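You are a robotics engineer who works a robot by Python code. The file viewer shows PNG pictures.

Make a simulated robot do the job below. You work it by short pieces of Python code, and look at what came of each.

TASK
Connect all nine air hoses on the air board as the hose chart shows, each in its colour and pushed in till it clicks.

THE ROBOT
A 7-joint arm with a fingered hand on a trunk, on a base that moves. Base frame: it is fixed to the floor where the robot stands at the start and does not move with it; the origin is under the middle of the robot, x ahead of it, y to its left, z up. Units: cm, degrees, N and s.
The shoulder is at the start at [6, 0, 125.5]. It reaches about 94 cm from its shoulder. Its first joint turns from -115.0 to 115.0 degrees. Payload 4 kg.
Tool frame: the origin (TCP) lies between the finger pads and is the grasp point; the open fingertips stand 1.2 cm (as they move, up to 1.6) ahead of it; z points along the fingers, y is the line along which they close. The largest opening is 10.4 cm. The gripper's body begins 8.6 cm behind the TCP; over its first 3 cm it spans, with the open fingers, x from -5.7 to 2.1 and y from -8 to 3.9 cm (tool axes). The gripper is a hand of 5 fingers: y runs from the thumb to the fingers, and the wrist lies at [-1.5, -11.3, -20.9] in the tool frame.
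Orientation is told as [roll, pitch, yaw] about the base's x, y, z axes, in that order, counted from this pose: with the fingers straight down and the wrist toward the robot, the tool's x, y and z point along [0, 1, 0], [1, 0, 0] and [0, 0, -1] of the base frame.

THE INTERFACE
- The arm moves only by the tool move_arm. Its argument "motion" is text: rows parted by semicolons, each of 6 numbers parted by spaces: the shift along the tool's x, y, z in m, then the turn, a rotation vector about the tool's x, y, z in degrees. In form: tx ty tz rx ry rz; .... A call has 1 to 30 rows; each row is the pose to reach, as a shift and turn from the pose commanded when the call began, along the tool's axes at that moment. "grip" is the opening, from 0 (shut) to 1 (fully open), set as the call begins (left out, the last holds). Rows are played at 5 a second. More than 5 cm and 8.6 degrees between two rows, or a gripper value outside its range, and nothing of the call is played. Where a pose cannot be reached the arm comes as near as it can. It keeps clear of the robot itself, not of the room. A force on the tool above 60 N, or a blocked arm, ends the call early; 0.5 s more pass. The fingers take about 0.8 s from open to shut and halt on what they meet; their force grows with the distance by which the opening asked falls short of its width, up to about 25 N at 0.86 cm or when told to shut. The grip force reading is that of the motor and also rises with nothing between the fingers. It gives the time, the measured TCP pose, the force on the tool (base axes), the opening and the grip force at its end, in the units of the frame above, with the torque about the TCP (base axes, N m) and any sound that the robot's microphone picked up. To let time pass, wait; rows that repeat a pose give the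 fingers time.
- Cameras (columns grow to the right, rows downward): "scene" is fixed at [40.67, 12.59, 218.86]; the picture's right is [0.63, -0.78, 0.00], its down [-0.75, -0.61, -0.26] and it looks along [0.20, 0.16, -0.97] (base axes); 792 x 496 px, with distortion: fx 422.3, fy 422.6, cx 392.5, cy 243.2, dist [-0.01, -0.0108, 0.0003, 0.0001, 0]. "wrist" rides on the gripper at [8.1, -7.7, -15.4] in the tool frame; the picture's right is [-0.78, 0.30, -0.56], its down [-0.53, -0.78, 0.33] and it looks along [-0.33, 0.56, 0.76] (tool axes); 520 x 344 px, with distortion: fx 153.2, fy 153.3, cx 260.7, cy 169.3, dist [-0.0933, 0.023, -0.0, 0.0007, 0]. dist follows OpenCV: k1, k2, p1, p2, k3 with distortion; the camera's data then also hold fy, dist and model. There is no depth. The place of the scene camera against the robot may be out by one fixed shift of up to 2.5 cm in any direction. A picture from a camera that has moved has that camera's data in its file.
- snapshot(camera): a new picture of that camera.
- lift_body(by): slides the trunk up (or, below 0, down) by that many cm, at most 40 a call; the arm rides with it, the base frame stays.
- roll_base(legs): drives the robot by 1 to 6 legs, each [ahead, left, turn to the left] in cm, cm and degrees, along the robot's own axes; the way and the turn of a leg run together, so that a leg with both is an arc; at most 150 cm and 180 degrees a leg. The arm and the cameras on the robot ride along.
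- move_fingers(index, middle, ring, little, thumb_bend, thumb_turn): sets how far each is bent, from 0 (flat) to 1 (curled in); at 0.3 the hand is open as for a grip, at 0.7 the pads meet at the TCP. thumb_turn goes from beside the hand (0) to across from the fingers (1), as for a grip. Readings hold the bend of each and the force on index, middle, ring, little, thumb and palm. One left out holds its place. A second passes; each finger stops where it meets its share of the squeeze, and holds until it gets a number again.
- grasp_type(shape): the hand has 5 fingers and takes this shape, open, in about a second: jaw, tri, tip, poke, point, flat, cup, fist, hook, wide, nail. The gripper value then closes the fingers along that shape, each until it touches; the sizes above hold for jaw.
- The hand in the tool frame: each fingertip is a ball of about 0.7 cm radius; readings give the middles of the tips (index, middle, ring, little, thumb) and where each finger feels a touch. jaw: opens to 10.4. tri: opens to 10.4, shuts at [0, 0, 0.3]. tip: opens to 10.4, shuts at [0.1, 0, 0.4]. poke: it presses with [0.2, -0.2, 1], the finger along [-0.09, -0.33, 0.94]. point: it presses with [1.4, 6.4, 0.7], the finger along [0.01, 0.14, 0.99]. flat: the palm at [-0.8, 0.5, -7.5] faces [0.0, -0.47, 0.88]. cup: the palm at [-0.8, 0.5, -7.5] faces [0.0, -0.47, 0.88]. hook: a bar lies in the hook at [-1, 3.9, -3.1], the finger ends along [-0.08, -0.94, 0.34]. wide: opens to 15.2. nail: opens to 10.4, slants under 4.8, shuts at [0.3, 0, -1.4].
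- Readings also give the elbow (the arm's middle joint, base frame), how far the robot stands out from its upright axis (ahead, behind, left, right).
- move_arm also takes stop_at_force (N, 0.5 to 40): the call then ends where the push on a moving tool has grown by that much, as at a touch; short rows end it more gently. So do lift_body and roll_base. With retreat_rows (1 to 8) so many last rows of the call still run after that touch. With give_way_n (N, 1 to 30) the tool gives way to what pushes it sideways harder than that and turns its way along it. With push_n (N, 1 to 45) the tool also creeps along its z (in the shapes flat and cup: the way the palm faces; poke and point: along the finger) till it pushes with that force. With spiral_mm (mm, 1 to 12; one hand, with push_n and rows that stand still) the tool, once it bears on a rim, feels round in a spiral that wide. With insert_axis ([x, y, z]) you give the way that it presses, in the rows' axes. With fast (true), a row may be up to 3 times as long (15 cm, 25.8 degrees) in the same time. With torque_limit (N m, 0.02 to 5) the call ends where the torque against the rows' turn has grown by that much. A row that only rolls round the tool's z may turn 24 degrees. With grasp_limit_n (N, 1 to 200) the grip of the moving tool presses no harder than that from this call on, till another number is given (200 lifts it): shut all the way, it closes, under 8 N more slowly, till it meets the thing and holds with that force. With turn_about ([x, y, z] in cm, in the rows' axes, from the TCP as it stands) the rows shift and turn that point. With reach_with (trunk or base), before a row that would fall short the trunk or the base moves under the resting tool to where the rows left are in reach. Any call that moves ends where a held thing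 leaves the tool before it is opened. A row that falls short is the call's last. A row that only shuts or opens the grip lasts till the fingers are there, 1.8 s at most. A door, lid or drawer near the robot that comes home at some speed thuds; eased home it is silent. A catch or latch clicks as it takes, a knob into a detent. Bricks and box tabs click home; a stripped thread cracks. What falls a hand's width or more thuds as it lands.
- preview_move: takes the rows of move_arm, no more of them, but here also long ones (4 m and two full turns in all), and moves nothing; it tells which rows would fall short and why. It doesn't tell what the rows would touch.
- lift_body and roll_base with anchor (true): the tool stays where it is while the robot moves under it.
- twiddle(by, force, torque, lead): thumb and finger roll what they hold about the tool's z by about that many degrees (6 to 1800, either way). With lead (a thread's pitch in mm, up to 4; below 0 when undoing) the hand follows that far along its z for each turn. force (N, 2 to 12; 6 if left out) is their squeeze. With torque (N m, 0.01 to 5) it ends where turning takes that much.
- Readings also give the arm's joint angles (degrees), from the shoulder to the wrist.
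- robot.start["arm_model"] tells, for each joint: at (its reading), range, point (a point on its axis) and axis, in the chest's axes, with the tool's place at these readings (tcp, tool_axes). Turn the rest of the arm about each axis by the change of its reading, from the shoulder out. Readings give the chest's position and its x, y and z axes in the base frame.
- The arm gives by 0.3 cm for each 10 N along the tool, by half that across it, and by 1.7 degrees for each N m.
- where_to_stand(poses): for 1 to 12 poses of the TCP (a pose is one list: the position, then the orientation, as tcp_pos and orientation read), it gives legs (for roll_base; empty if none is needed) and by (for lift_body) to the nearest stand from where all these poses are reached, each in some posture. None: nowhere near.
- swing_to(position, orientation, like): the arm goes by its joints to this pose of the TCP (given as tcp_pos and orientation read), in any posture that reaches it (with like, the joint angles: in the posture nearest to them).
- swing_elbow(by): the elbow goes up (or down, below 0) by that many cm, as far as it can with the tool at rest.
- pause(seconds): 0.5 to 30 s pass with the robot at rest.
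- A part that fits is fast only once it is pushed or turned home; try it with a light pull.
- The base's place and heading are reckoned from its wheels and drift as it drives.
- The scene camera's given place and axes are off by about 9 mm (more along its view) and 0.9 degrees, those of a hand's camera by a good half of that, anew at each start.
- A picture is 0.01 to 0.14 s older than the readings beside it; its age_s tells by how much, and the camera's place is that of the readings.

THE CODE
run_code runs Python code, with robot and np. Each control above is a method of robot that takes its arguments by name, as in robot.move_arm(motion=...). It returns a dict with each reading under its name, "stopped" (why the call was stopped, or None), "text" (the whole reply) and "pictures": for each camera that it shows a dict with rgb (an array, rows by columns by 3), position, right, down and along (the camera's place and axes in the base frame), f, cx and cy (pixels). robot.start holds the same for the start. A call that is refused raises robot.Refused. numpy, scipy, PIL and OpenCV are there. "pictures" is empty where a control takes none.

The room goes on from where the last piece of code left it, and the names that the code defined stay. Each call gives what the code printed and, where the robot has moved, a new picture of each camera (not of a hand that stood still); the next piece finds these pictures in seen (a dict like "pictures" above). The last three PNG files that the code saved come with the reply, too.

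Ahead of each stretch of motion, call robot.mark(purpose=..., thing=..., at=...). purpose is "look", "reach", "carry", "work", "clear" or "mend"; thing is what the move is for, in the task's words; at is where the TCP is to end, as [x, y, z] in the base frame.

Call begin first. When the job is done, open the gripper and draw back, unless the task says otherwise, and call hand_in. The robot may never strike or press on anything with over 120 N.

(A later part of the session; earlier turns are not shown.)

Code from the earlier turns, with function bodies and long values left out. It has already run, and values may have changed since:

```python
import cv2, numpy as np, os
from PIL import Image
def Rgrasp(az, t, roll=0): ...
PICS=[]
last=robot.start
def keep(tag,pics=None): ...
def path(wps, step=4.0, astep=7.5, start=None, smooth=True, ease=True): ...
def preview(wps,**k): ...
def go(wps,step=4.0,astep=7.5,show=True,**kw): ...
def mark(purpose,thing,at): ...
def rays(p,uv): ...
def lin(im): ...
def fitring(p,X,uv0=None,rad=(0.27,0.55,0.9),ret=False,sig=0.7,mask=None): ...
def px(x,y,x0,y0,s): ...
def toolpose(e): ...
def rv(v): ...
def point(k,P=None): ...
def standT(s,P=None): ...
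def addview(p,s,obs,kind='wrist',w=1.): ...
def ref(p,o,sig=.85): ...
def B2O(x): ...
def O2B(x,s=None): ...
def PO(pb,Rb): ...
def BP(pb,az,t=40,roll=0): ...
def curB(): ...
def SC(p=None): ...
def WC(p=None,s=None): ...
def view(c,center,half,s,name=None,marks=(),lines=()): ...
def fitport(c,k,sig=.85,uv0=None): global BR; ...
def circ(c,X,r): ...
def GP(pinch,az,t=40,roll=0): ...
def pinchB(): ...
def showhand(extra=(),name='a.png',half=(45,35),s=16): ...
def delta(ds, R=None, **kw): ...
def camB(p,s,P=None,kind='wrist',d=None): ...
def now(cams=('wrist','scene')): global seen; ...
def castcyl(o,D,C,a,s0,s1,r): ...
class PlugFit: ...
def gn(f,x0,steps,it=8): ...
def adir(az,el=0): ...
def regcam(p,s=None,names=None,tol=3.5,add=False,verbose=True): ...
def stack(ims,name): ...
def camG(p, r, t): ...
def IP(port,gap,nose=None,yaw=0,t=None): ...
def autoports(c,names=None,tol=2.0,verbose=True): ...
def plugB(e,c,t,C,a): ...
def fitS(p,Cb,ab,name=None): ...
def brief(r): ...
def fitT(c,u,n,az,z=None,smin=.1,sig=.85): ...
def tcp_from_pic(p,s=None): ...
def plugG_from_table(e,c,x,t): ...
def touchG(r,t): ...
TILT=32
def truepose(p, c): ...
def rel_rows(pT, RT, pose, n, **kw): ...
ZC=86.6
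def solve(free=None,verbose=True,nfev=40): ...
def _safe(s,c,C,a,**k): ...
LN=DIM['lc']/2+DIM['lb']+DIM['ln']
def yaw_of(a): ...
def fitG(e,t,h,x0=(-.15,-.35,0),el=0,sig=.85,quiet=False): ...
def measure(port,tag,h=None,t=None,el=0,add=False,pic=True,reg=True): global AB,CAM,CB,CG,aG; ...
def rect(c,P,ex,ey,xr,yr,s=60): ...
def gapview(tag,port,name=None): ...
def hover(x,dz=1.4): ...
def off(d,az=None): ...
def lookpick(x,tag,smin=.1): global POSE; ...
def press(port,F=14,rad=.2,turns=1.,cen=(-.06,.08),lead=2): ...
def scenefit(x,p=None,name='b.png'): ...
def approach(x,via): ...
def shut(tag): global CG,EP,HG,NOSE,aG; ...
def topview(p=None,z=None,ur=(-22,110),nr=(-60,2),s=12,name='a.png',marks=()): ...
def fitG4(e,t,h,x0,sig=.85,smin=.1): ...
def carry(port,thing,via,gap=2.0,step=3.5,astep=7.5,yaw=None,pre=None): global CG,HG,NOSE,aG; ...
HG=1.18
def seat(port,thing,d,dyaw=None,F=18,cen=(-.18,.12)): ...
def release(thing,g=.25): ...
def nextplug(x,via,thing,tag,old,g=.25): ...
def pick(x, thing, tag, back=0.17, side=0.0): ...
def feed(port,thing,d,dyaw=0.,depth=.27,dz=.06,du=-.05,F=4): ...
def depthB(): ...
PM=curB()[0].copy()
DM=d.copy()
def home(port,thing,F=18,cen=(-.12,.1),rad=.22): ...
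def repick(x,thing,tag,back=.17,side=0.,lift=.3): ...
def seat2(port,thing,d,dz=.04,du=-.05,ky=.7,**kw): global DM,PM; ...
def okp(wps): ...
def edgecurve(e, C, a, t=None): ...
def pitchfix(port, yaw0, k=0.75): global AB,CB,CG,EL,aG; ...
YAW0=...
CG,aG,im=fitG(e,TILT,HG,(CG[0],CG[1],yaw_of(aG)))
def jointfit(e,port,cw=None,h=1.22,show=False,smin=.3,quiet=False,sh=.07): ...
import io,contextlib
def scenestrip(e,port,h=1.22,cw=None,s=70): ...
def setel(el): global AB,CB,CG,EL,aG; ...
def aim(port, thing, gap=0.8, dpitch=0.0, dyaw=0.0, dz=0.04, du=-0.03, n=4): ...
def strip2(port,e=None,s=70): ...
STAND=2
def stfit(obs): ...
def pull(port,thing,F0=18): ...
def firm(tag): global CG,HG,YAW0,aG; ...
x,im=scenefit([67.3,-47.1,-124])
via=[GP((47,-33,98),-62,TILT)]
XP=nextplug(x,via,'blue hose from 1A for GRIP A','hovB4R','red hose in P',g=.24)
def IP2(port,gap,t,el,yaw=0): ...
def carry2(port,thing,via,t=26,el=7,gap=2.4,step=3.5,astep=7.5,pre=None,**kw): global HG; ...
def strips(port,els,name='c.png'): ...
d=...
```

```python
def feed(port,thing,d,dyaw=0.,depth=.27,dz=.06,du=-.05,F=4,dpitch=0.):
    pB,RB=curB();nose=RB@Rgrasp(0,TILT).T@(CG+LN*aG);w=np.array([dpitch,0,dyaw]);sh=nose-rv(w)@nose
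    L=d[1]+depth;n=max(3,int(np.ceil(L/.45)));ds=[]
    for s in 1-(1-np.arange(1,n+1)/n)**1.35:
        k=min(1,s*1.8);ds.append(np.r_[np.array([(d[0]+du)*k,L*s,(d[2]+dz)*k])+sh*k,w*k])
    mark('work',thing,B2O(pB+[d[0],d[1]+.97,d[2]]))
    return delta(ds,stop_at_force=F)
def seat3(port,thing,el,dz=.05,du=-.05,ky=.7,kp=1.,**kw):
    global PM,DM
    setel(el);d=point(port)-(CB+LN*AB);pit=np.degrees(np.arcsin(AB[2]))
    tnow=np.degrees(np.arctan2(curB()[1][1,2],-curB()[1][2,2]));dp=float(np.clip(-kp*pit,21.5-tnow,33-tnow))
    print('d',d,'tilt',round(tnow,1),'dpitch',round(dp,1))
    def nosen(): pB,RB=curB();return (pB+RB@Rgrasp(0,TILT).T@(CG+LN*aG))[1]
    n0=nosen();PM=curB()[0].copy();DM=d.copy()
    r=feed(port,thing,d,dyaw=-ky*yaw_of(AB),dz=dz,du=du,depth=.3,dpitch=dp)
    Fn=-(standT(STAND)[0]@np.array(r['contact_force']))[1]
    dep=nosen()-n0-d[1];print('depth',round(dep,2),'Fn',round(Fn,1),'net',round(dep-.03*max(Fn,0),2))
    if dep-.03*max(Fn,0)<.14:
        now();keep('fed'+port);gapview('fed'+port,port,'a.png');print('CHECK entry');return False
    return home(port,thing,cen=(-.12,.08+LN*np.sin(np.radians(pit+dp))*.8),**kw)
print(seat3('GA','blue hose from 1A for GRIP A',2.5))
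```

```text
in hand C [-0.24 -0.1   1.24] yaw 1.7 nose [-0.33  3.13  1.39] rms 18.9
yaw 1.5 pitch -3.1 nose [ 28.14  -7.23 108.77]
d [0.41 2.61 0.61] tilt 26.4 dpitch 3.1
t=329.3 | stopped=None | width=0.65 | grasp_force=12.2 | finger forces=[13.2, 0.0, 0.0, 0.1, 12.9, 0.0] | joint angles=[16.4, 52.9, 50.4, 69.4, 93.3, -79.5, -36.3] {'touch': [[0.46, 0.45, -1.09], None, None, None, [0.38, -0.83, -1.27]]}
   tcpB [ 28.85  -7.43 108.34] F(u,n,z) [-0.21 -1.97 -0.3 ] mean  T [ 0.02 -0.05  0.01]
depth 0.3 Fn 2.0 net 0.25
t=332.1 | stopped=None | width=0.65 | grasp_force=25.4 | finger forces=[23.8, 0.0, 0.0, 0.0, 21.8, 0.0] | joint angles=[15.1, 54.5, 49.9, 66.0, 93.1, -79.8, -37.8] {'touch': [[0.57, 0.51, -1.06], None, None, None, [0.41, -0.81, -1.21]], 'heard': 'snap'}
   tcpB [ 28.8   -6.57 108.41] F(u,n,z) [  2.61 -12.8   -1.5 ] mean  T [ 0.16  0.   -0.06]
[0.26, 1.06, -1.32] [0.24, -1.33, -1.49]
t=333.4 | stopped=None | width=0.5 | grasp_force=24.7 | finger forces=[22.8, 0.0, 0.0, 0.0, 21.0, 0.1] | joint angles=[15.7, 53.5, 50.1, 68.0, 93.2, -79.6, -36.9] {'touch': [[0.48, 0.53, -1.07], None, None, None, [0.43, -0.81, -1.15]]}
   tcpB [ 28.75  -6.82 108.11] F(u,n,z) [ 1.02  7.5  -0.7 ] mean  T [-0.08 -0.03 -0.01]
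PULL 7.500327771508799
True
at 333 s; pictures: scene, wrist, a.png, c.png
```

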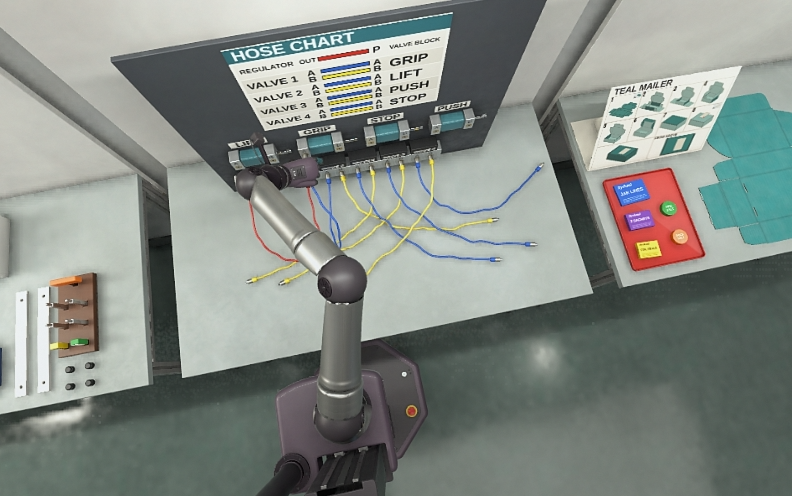

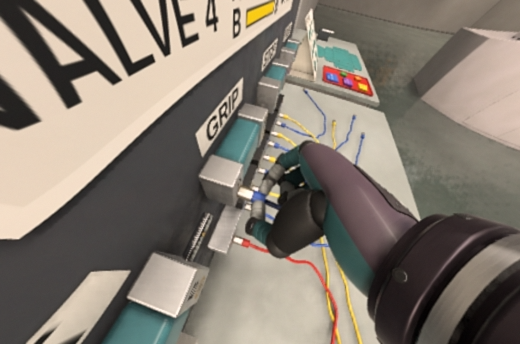

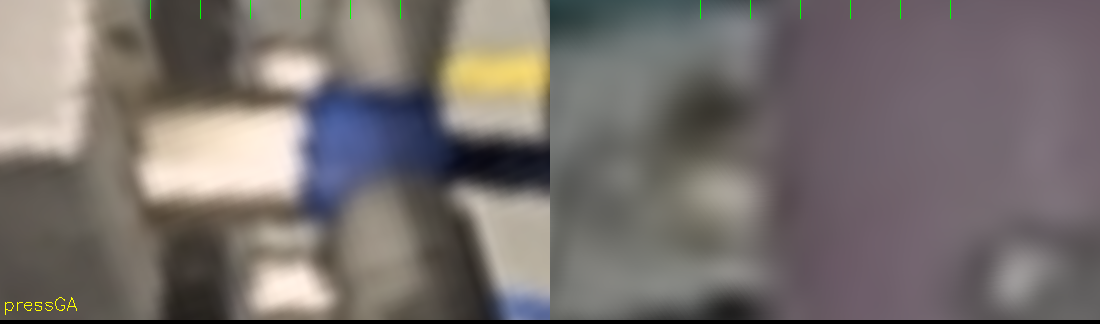

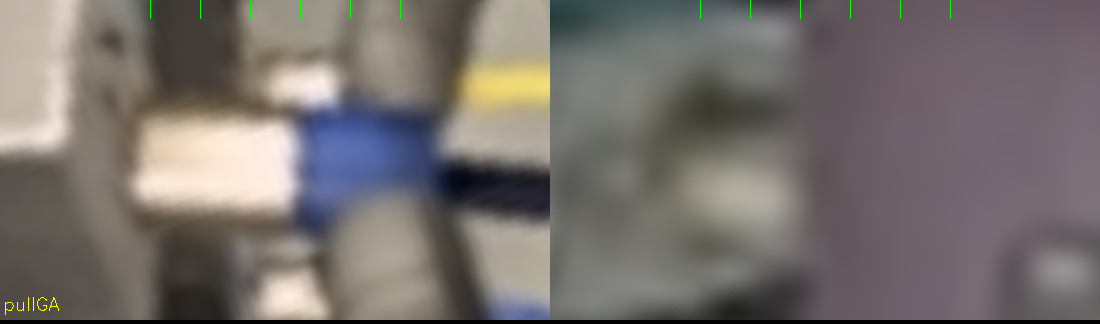

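```python
def approach(x,via):
    hi=curB()[0][2]>100
    pre=[off((0,-1.5,2.5)),off((0,-8,4.5))] if hi else [off((0,-1.5,2.5)),off((0,-6,5.5))]
    return pre+via+[GP((x[0],x[1],ZC+4.5),x[2],TILT),hover(x)]
e=[q for q in PICS if q['tag']=='firmB4R'][-1]
x,im=scenefit([28.7,-42.9,119],p=e['pics']['scene']);print(x)
via=[GP((29,-32,111),45,TILT),GP((29,-41,100),95,TILT)]
XP=nextplug(x,via,'yellow hose from 4B for STOP B','hovY4L','blue hose in GRIP A',g=.24)
print(XP);topview(name='b.png');
```

```text
scene fit [ 28.77 -42.92 116.58] rms 8.9
[ 28.77 -42.92 116.58]
20 every row is in reach
fingertips at the last pose, as now bent (base frame): [[43.2, 37.4, 88.0], [46.3, 35.6, 91.3], [48.0, 35.0, 91.0], [49.2, 34.5, 90.7], [42.7, 35.2, 88.2]]
t=340.0 | stopped=None | width=2.55 | grasp_force=0.1 | finger forces=[0.0, 0.0, 0.0, 0.0, 0.0, 0.1] | joint angles=[72.9, 60.9, 44.9, 122.9, 23.2, 20.4, -80.5] {}
   tcpB [ 28.11 -42.8   86.64] F(u,n,z) [ 0.13 -0.16  0.  ] mean  T [-0.02  0.01 -0.03]
   miss [-0.18  0.11 -0.1 ] 0.3
on table [ 28.85 -42.93 115.52] rms 11.2
pinch [ 28.54 -42.79  87.96]
[ 28.85 -42.93 115.52]
at 340 s; pictures: scene, wrist, a.png, b.png
```

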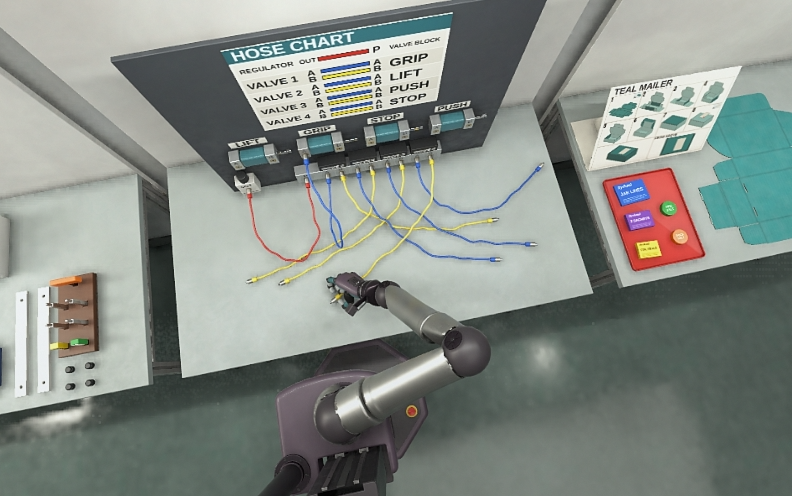

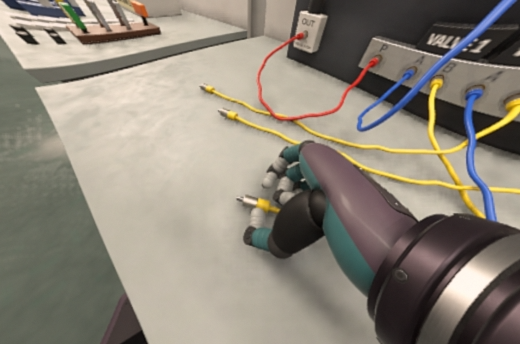

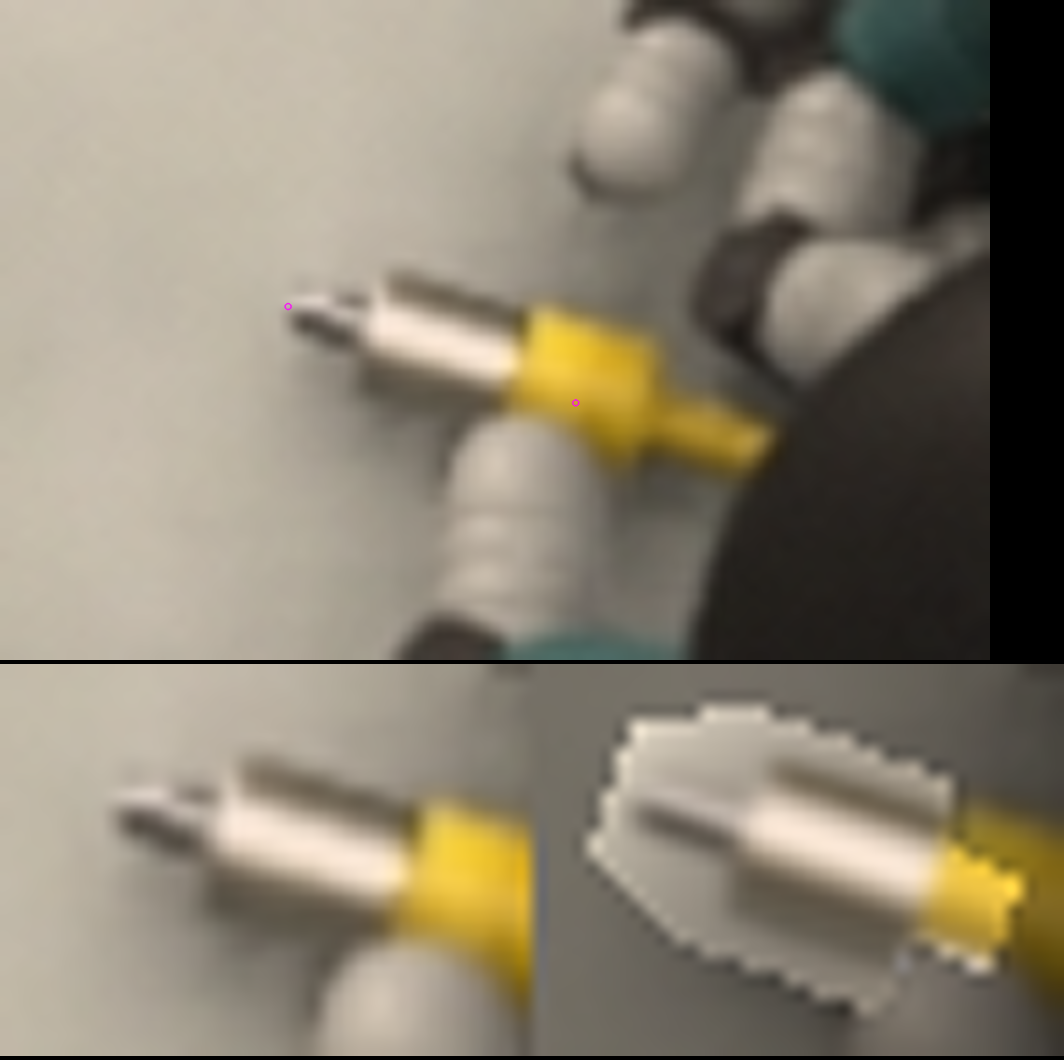

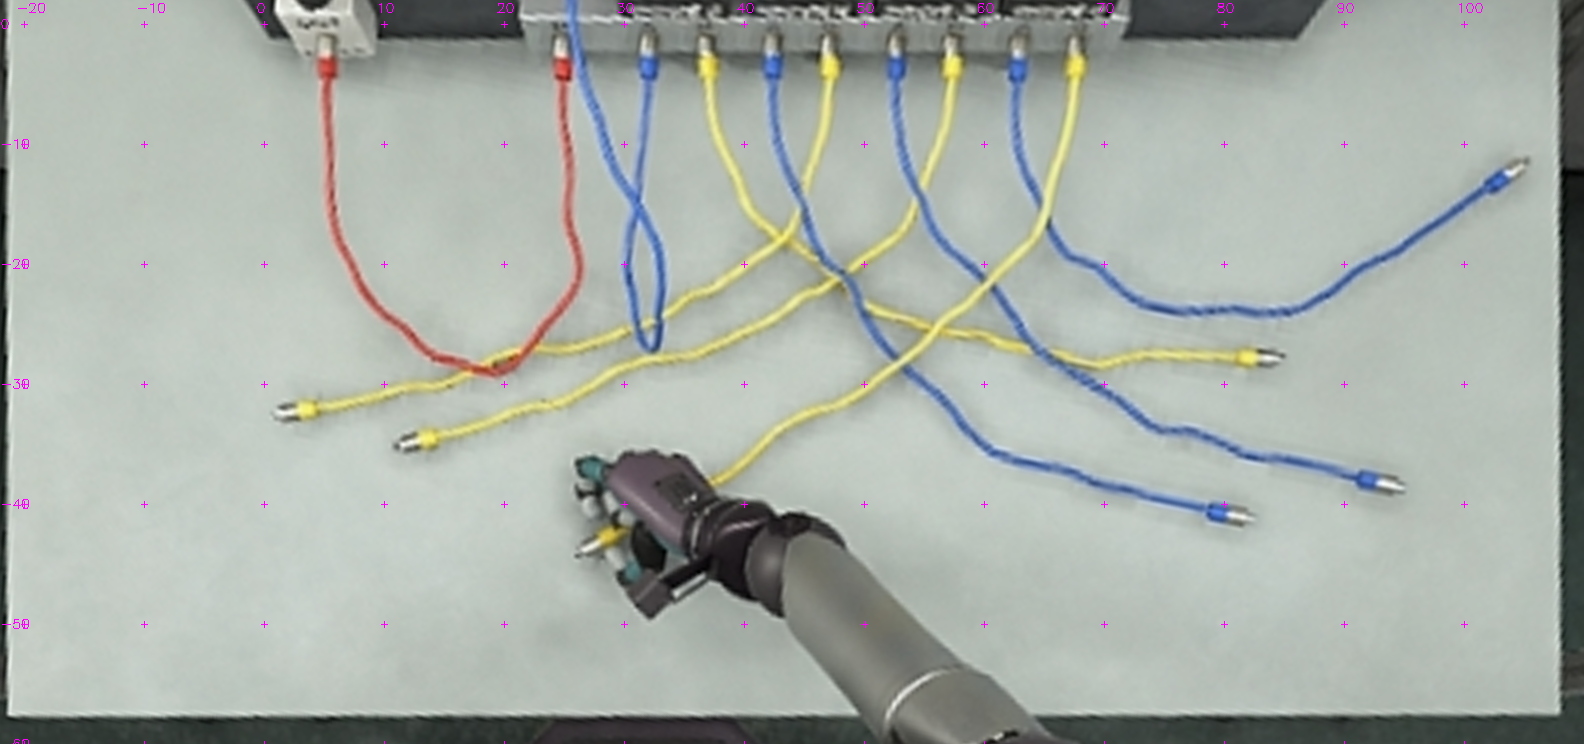

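```python
if pick(XP,'yellow hose from 4B for STOP B','gripY4L'):
    YAW0=yaw_of(aG)
    d=carry2('SB','yellow hose from 4B for STOP B',[BP((36,-37,99),82,TILT),BP((47,-27,107),38,TILT),BP((55.5,-18,109),6,31)],t=29.5,el=3,grasp_limit_n=25)
    if d is not None: strips('SB',(0,5,10))
```

```text
corr [ 0.47 -0.06 -1.19 -0.1  -0.31 -0.94]
t=341.8 | stopped=None | width=2.51 | grasp_force=0.0 | finger forces=[3.3, 0.0, 0.1, 0.1, 1.2, 0.0] | joint angles=[73.3, 63.0, 44.0, 122.6, 22.7, 18.5, -81.4] {'touch': [[-0.32, 2.14, -0.86], None, None, None, [-0.22, -2.37, -0.78]]}
   tcpB [ 28.56 -42.79  85.52] F(u,n,z) [ 0.66 -0.5   5.7 ] mean [ 0.99 -0.45  6.81] T [ 0.08 -0.07 -0.08]
t=343.1 | stopped=None | width=0.82 | grasp_force=6.9 | finger forces=[6.8, 0.0, 0.1, 0.0, 6.6, 0.0] | joint angles=[73.2, 63.0, 43.9, 122.5, 22.6, 18.7, -81.3] {'touch': [[0.29, 0.58, -1.28], None, None, None, [0.11, -0.97, -1.31]]}
   tcpB [ 28.58 -42.75  85.49] F(u,n,z) [-0.13  0.8   3.4 ] mean [ 0.06 -0.27  3.21] T [0.01 0.01 0.02]
touchG [-0.2  -0.52  1.2 ] [0.39, 1.09, -1.37] [0.26, -1.38, -1.43]
h 1.1100000000000136 1.1421030686846132
in hand C [-0.32 -0.31  1.14] yaw 2.1 nose [-0.43  2.92  1.14] rms 8.1
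19 every row is in reach
fingertips at the last pose, as now bent (base frame): [[86.8, 42.9, 109.4], [83.9, 41.6, 112.0], [82.5, 40.3, 111.8], [81.7, 39.4, 111.8], [84.8, 44.3, 109.5]]
t=348.3 | stopped=None | width=0.55 | grasp_force=11.8 | finger forces=[10.5, 0.1, 0.0, 0.0, 10.9, 0.0] | joint angles=[-13.1, 59.9, -65.8, 71.0, 42.3, 35.0, 58.5] {'touch': [[0.36, 0.48, -1.28], None, None, None, [0.28, -0.74, -1.36]]}
   tcpB [ 57.44 -10.1  107.99] F(u,n,z) [ 0.37  0.17 -0.5 ] mean  T [ 0.04 -0.   -0.03]
   miss [-0.08 -0.1  -0.15] 0.08
touchG [-0.13 -0.43  1.29]
SA [ 0.65 -0.29] 5.9 ok; SB [ 0.63 -0.6 ] 6.2 ok; PA [ 2.02 -0.89] 7.9 REJ; PB [1.97 3.74] 6.5 REJ; 
   reg d [-0.04  0.06 -0.08  0.02  0.05 -0.01] rms 0.02 2
in hand C [-0.38 -0.31  1.22] yaw -3.4 nose [-0.19  2.92  1.22] rms 19.7
nose [ 57.17  -7.17 108.91] yaw -3.5 pitch -2.5 port-nose [0.15 2.56 0.48]
apparent turn since grip -5.5
in hand C [-0.57 -0.34  1.22] yaw 0.1 nose [-0.58  2.89  1.22] rms 21.7
yaw -0.0 pitch -2.5 nose [ 56.79  -7.2  108.91]
in hand C [-0.57 -0.34  1.22] yaw 2.5 nose [-0.71  2.87  1.5 ] rms 22.4
yaw 2.3 pitch 2.5 nose [ 56.65  -7.21 109.19]
in hand C [-0.57 -0.34  1.22] yaw 9.0 nose [-1.06  2.8   1.78] rms 21.4
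yaw 8.8 pitch 7.6 nose [ 56.3   -7.27 109.48]
at 349 s; pictures: scene, wrist, b.png, a.png, c.png
```

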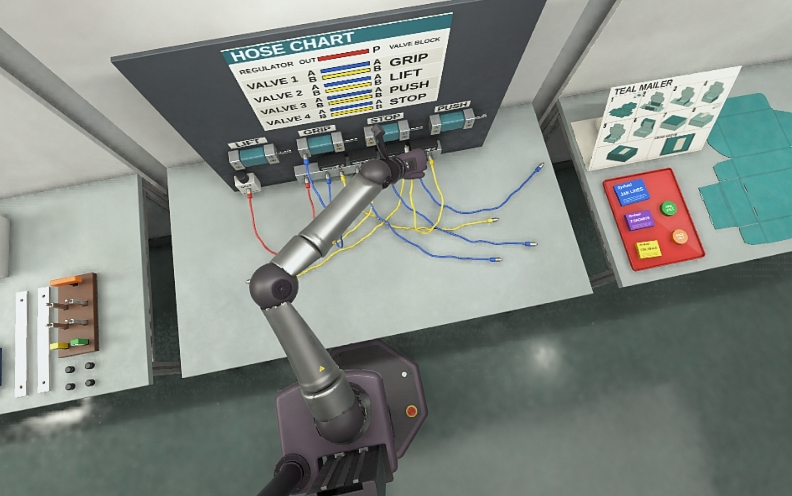

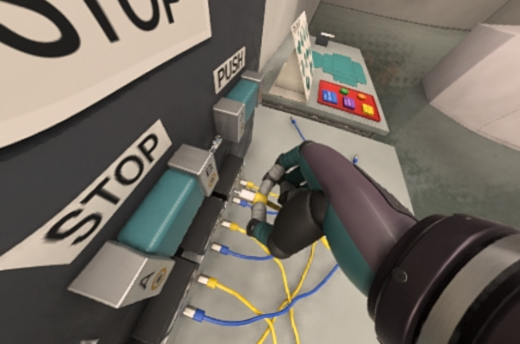

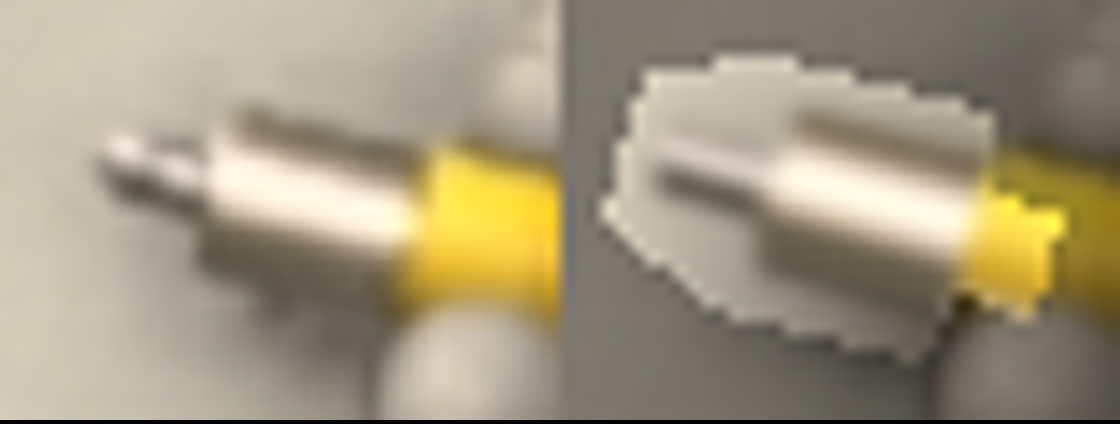

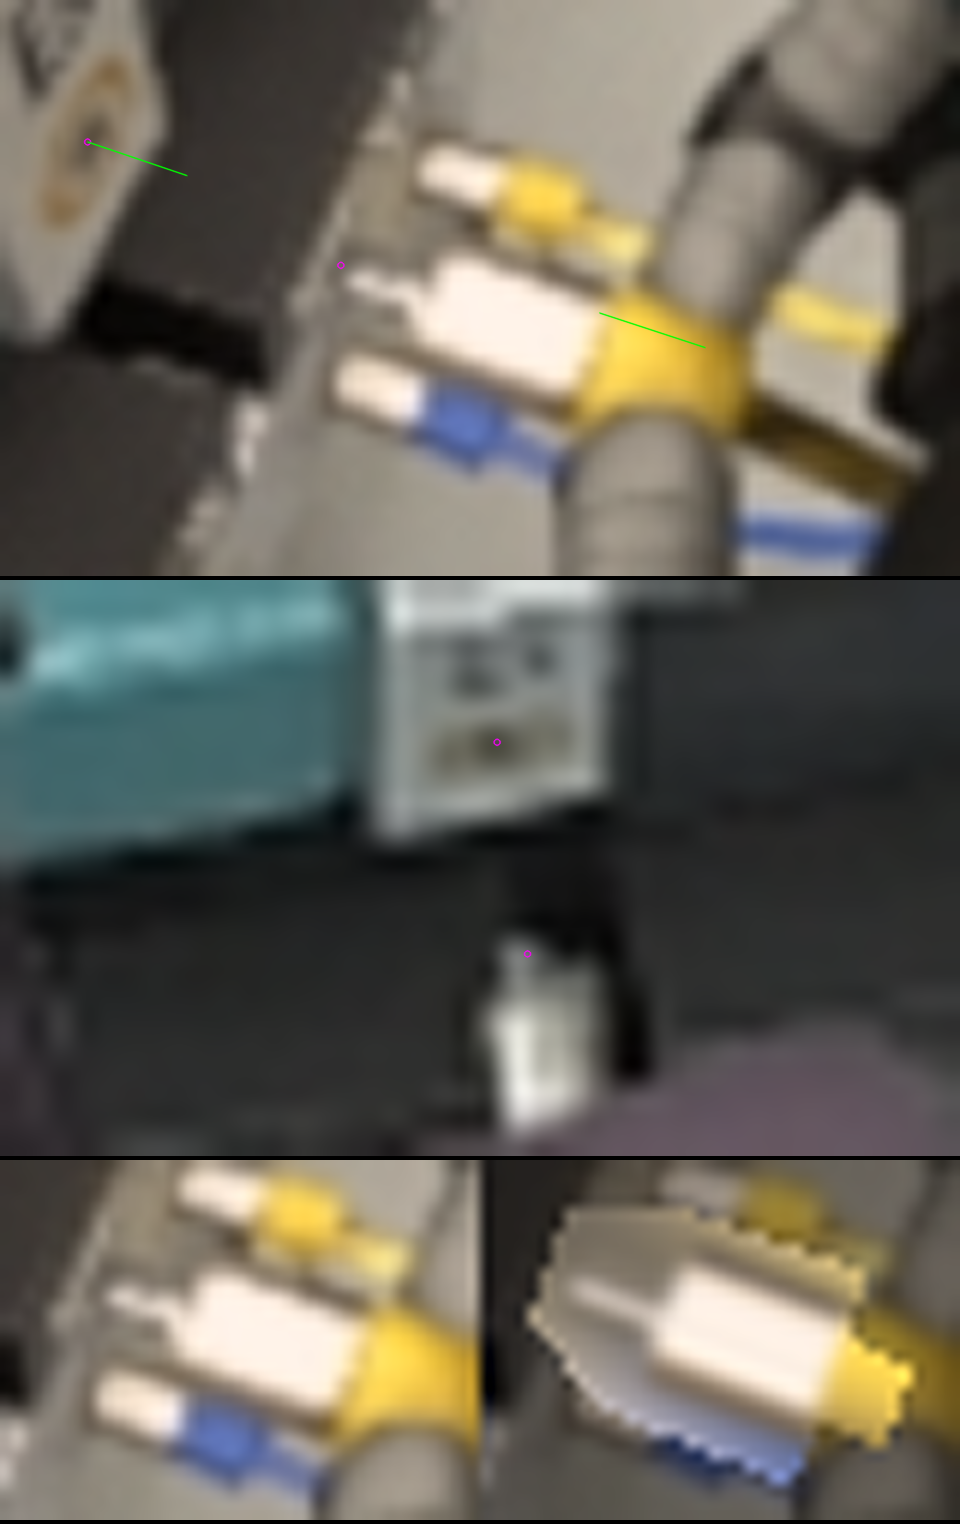

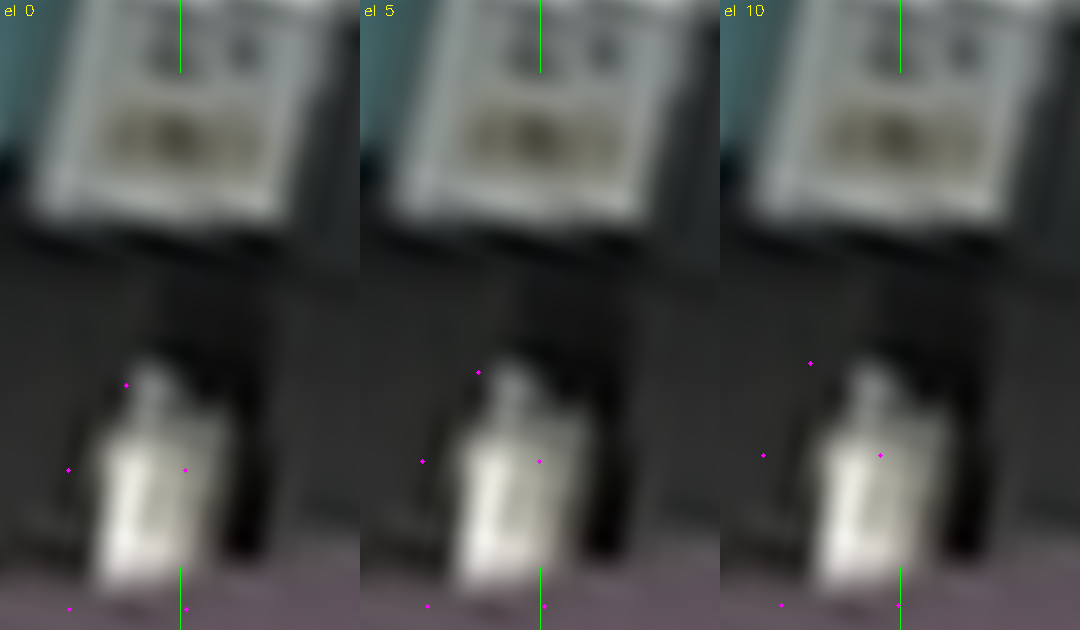

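```python
def band(e,h=1.22,x0=(-.2,-.28,0.),ret=False):
    c=camG(e['pics']['wrist'],e['r'],TILT);x=np.array(x0,float)
    for it in range(3):
        C=np.array([x[0],x[1],h]);a=adir(x[2]);l=np.array([a[1],-a[0],0])
        im=rect(c,C,l,a,(-1.,1.),(0,3.5),100).astype(float);g=im.min(2) if True else im.mean(2)
        S=3.5-(np.arange(g.shape[0])+.5)/100;U=(np.arange(g.shape[1])+.5)/100-1
        cs=[];ss=np.arange(.95,2.01,.05)
        for s in ss:
            row=g[np.abs(S-s)<.04].mean(0);mid=np.abs(U)<.25;top=np.percentile(row[mid],70);ed=[]
            for sg in (-1,1):
                m=(U*sg>0)&(U*sg<.85);u=U[m][::sg];v=row[m][::sg];lo=v[np.abs(u)>.4].min();th=lo+.55*(top-lo)
                k=np.where((v<th)&(np.abs(u)>.2))[0][0];ed.append(u[k-1]+(u[k]-u[k-1])*(v[k-1]-th)/max(v[k-1]-v[k],1e-6))
            cs.append(np.mean(ed))
        p=np.polyfit(ss,cs,1)
        col=g[:,np.abs(U)<.3].mean(1);m=(S<1.2)&(S>.2);v=col[m];th=(v.max()+v.min())/2;sb=S[m][np.where(v<th)[0][0]]
        mid=C+1.45*a+np.polyval(p,1.45)*l+(sb-.68)*a;x[2]-=np.degrees(p[0]);C=mid-1.45*adir(x[2]);x[:2]=C[:2]
    return x,mid
for tag in ('pre1B','pre3B','pre3A','pre2A','pre4B','pre1A','preOUT','preP','preGA','preSB'):
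    for e in [q for q in PICS if q['tag']==tag]:
        with contextlib.redirect_stdout(io.StringIO()): Cg,ag,_=fitG(e,TILT,1.22,(-.18,-.28,0))
        x,mid=band(e);print(tag,'band',x,mid[:2],' fit',np.r_[Cg[:2],yaw_of(ag)],(Cg+1.45*ag)[:2])
```

```text
pre1B band [-0.19 -0.31  1.82] [-0.24  1.14]  fit [-0.26 -0.36  1.45] [-0.3   1.09]
pre3B band [-0.14 -0.19 -0.31] [-0.13  1.25]  fit [-0.23 -0.28 -1.65] [-0.19  1.17]
pre3A band [-0.14 -0.32 -0.64] [-0.12  1.13]  fit [-0.2  -0.34 -0.73] [-0.18  1.11]
pre2A band [-0.18 -0.33 -2.13] [-0.13  1.12]  fit [-0.24 -0.35 -2.08] [-0.19  1.1 ]
pre2A band [-0.18 -0.21  1.06] [-0.2   1.23]  fit [-0.22 -0.25  1.09] [-0.25  1.2 ]
pre4B band [-0.02 -0.24 -3.35] [0.06 1.2 ]  fit [-0.08 -0.3  -2.77] [-0.01  1.15]
pre1A band [-0.2  -0.41 -2.38] [-0.14  1.04]  fit [-0.14 -0.45 -2.73] [-0.07  1.  ]
preOUT band [-0.14 -0.3  -1.11] [-0.11  1.15]  fit [-0.21 -0.34 -1.48] [-0.18  1.11]
preP band [-0.25 -0.   -0.29] [-0.24  1.44]  fit [-0.32 -0.06 -0.8 ] [-0.3   1.39]
preGA band [-0.17 -0.05  0.81] [-0.19  1.4 ]  fit [-0.23 -0.11  0.77] [-0.25  1.34]
preSB band [-0.3  -0.22 -2.77] [-0.23  1.22]  fit [-0.25 -0.31 -3.19] [-0.17  1.14]
at 349 s; pictures: none, as the robot has not moved
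```

```python
def setel(el):
    global CG,aG,CB,AB,EL
    e=PICS[-1];h=CG[2];x,mid=band(e,h);x=x+[-.06,-.045+.008*el,-.2];EL=el
    C=np.array([x[0],x[1],h]);N=C+LN*adir(x[2]);cp=camG(e['pics']['wrist'],e['r'],TILT)['position']
    N=N+(cp-N)/(cp-N)[2]*LN*np.sin(np.radians(el));CG=C;aG=(N-C)/np.linalg.norm(N-C)
    CB,AB=plugB(e,CAM,TILT,CG,aG);print('band',x,'yaw',round(yaw_of(AB),1),'pitch',round(np.degrees(np.arcsin(AB[2])),1),'nose',CB+LN*AB)
print(seat3('SB','yellow hose from 4B for STOP B',5.5,kp=.7))
```

```text
band [-0.36 -0.22 -2.97] yaw -0.7 pitch 3.2 nose [ 57.04  -7.09 109.22]
d [0.28 2.47 0.16] tilt 29.5 dpitch -2.2
t=350.4 | stopped=None | width=0.53 | grasp_force=15.1 | finger forces=[13.2, 0.0, 0.0, 0.0, 13.6, 0.0] | joint angles=[-9.5, 63.1, -66.3, 61.5, 40.6, 41.2, 61.6] {'touch': [[0.36, 0.5, -1.13], None, None, None, [0.39, -0.82, -1.14]]}
   tcpB [ 57.77  -7.44 108.29] F(u,n,z) [ 0.18 -1.01 -0.6 ] mean  T [ 0.01 -0.    0.  ]
depth 0.23 Fn 1.0 net 0.2
t=353.0 | stopped=None | width=0.53 | grasp_force=24.8 | finger forces=[23.9, 0.0, 0.0, 0.0, 25.0, 0.0] | joint angles=[-7.9, 64.8, -66.5, 57.0, 40.0, 43.4, 63.9] {'touch': [[0.42, 0.47, -1.11], None, None, None, [0.23, -0.78, -1.08]], 'heard': 'snap'}
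   tcpB [ 57.78  -6.33 108.46] F(u,n,z) [ -0.23 -12.14  -0.7 ] mean  T [ 0.13 -0.01 -0.02]
[0.47, 0.98, -1.29] [0.0, -1.26, -1.49]
t=354.7 | stopped=None | width=0.55 | grasp_force=25.3 | finger forces=[20.5, 0.1, 0.0, 0.1, 21.2, 0.0] | joint angles=[-8.9, 63.8, -66.2, 59.3, 40.1, 42.1, 62.8] {'touch': [[0.53, 0.5, -1.05], None, None, None, [0.54, -0.77, -1.17]]}
   tcpB [ 57.54  -6.54 108.41] F(u,n,z) [ 0.18  2.97 -1.8 ] mean  T [-0.04 -0.01  0.02]
PULL 2.9680034727025006
True
at 355 s; pictures: scene, wrist, a.png, c.png
```

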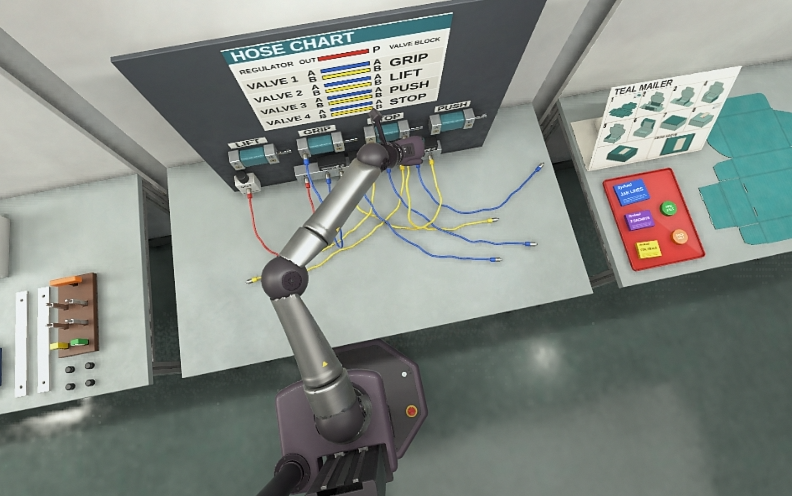

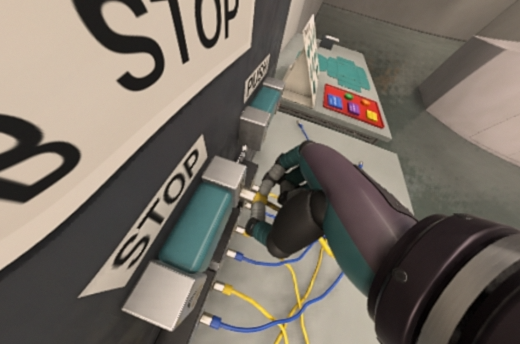

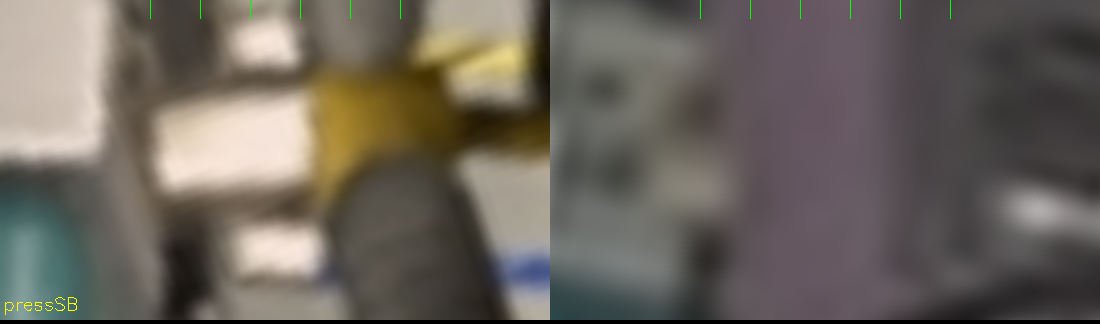

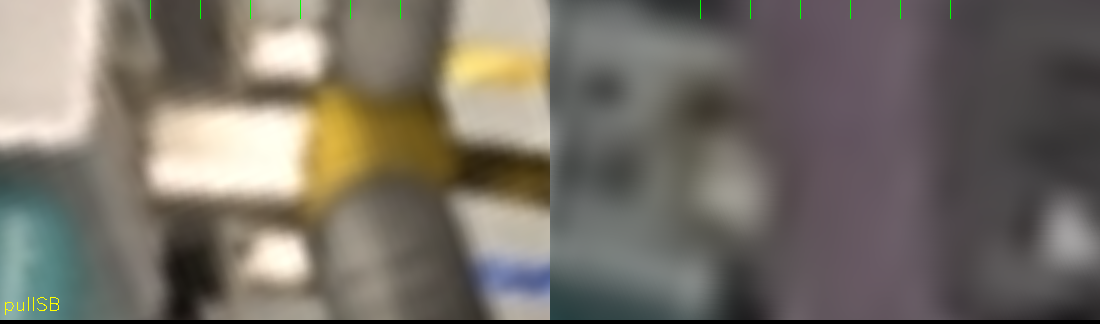

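```python
topview(name='b.png');print(last['elbow'],O2B(np.array(last['elbow'])))
x,im=scenefit([79.5,-41,-98]);print(x)
via=[GP((66,-32,111),-35,TILT),GP((77,-39,100),-80,TILT)]
pr=preview(approach(x,via))
```

```text
[38.28, 39.97, 129.59] [ 22.55 -43.21 129.59]
scene fit [  79.38  -40.77 -101.79] rms 12.1
[  79.38  -40.77 -101.79]
18 every row is in reach
fingertips at the last pose, as now bent (base frame): [[83.0, 5.2, 88.0], [81.7, 8.6, 91.2], [80.7, 10.1, 90.9], [79.9, 11.2, 90.7], [84.6, 6.7, 88.1]]
at 355 s; pictures: scene, wrist, b.png
```

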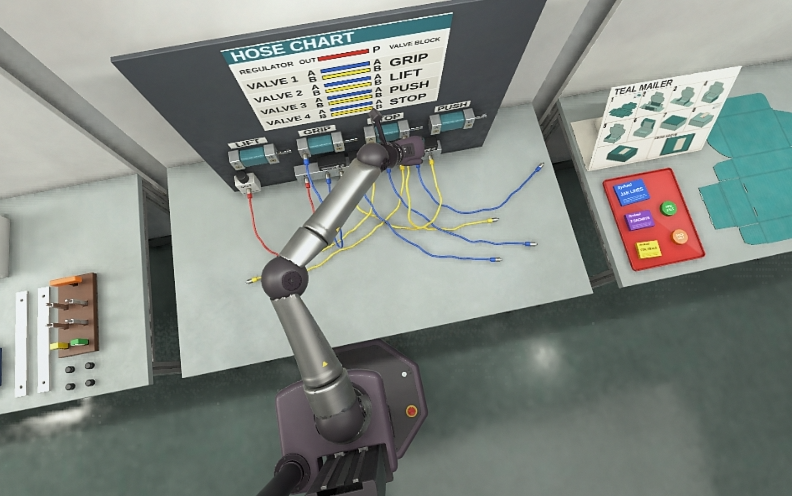

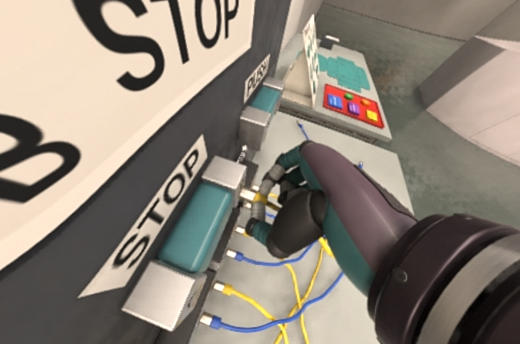

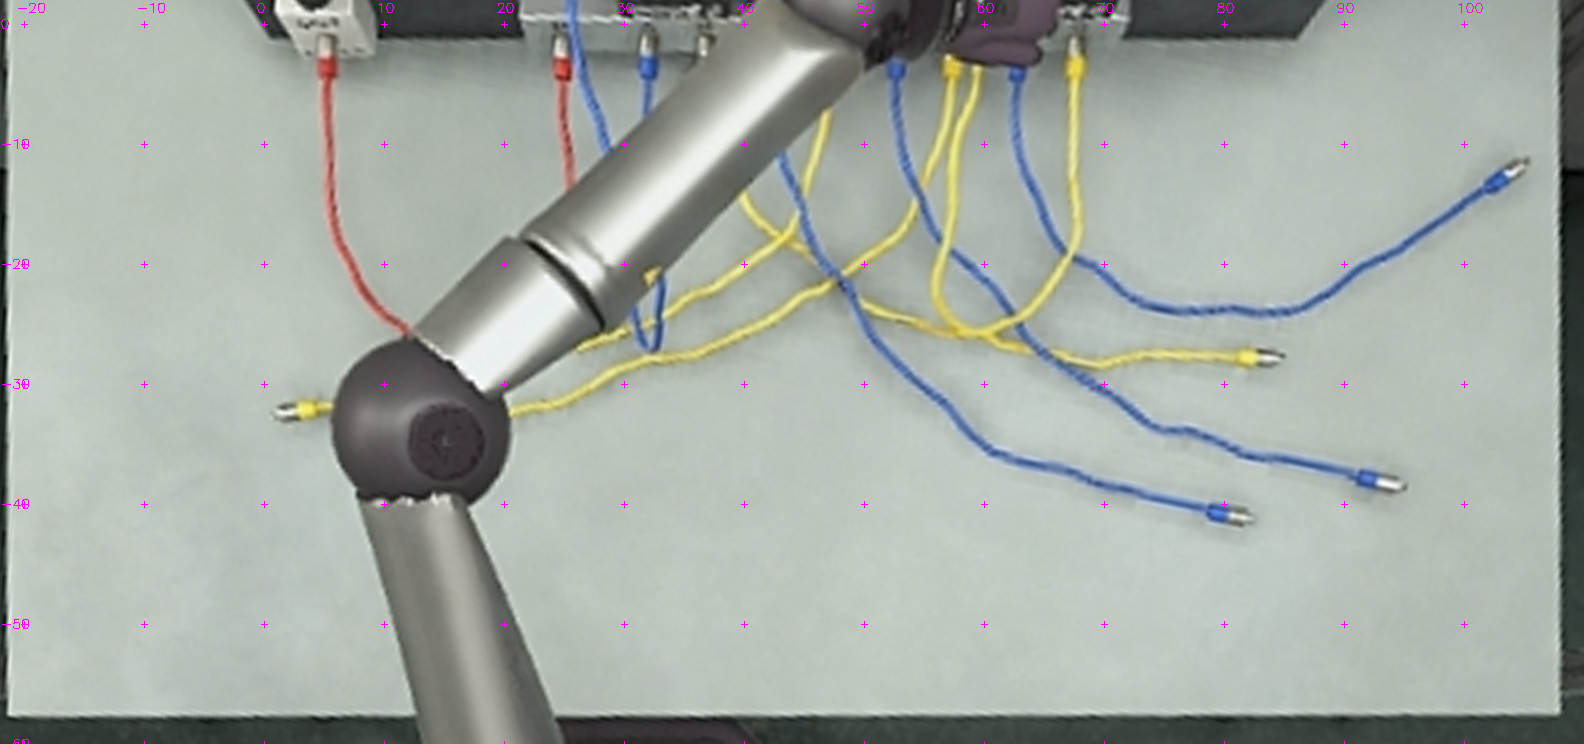

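```python
XP=nextplug(x,via,'blue hose from 2A for LIFT A','hovB3R','yellow hose in STOP B',g=.24)
print(XP)
```

```text
18 every row is in reach
fingertips at the last pose, as now bent (base frame): [[83.0, 5.2, 88.0], [81.7, 8.6, 91.2], [80.7, 10.1, 90.9], [79.9, 11.2, 90.7], [84.6, 6.7, 88.1]]
t=360.1 | stopped=None | width=2.55 | grasp_force=0.1 | finger forces=[0.0, 0.1, 0.1, 0.0, 0.0, 0.0] | joint angles=[18.5, 95.9, -80.9, 47.9, 40.4, 82.8, 144.2] {}
   tcpB [ 79.73 -41.17  86.87] F(u,n,z) [ 0.64 -0.64  0.8 ] mean  T [ 0.01 -0.02  0.05]
   miss [-0.03 -0.1   0.13] 0.16
on table [  79.68  -40.51 -101.31] rms 8.4
pinch [ 79.3  -40.89  88.03]
[  79.68  -40.51 -101.31]
at 360 s; pictures: scene, wrist, a.png
```

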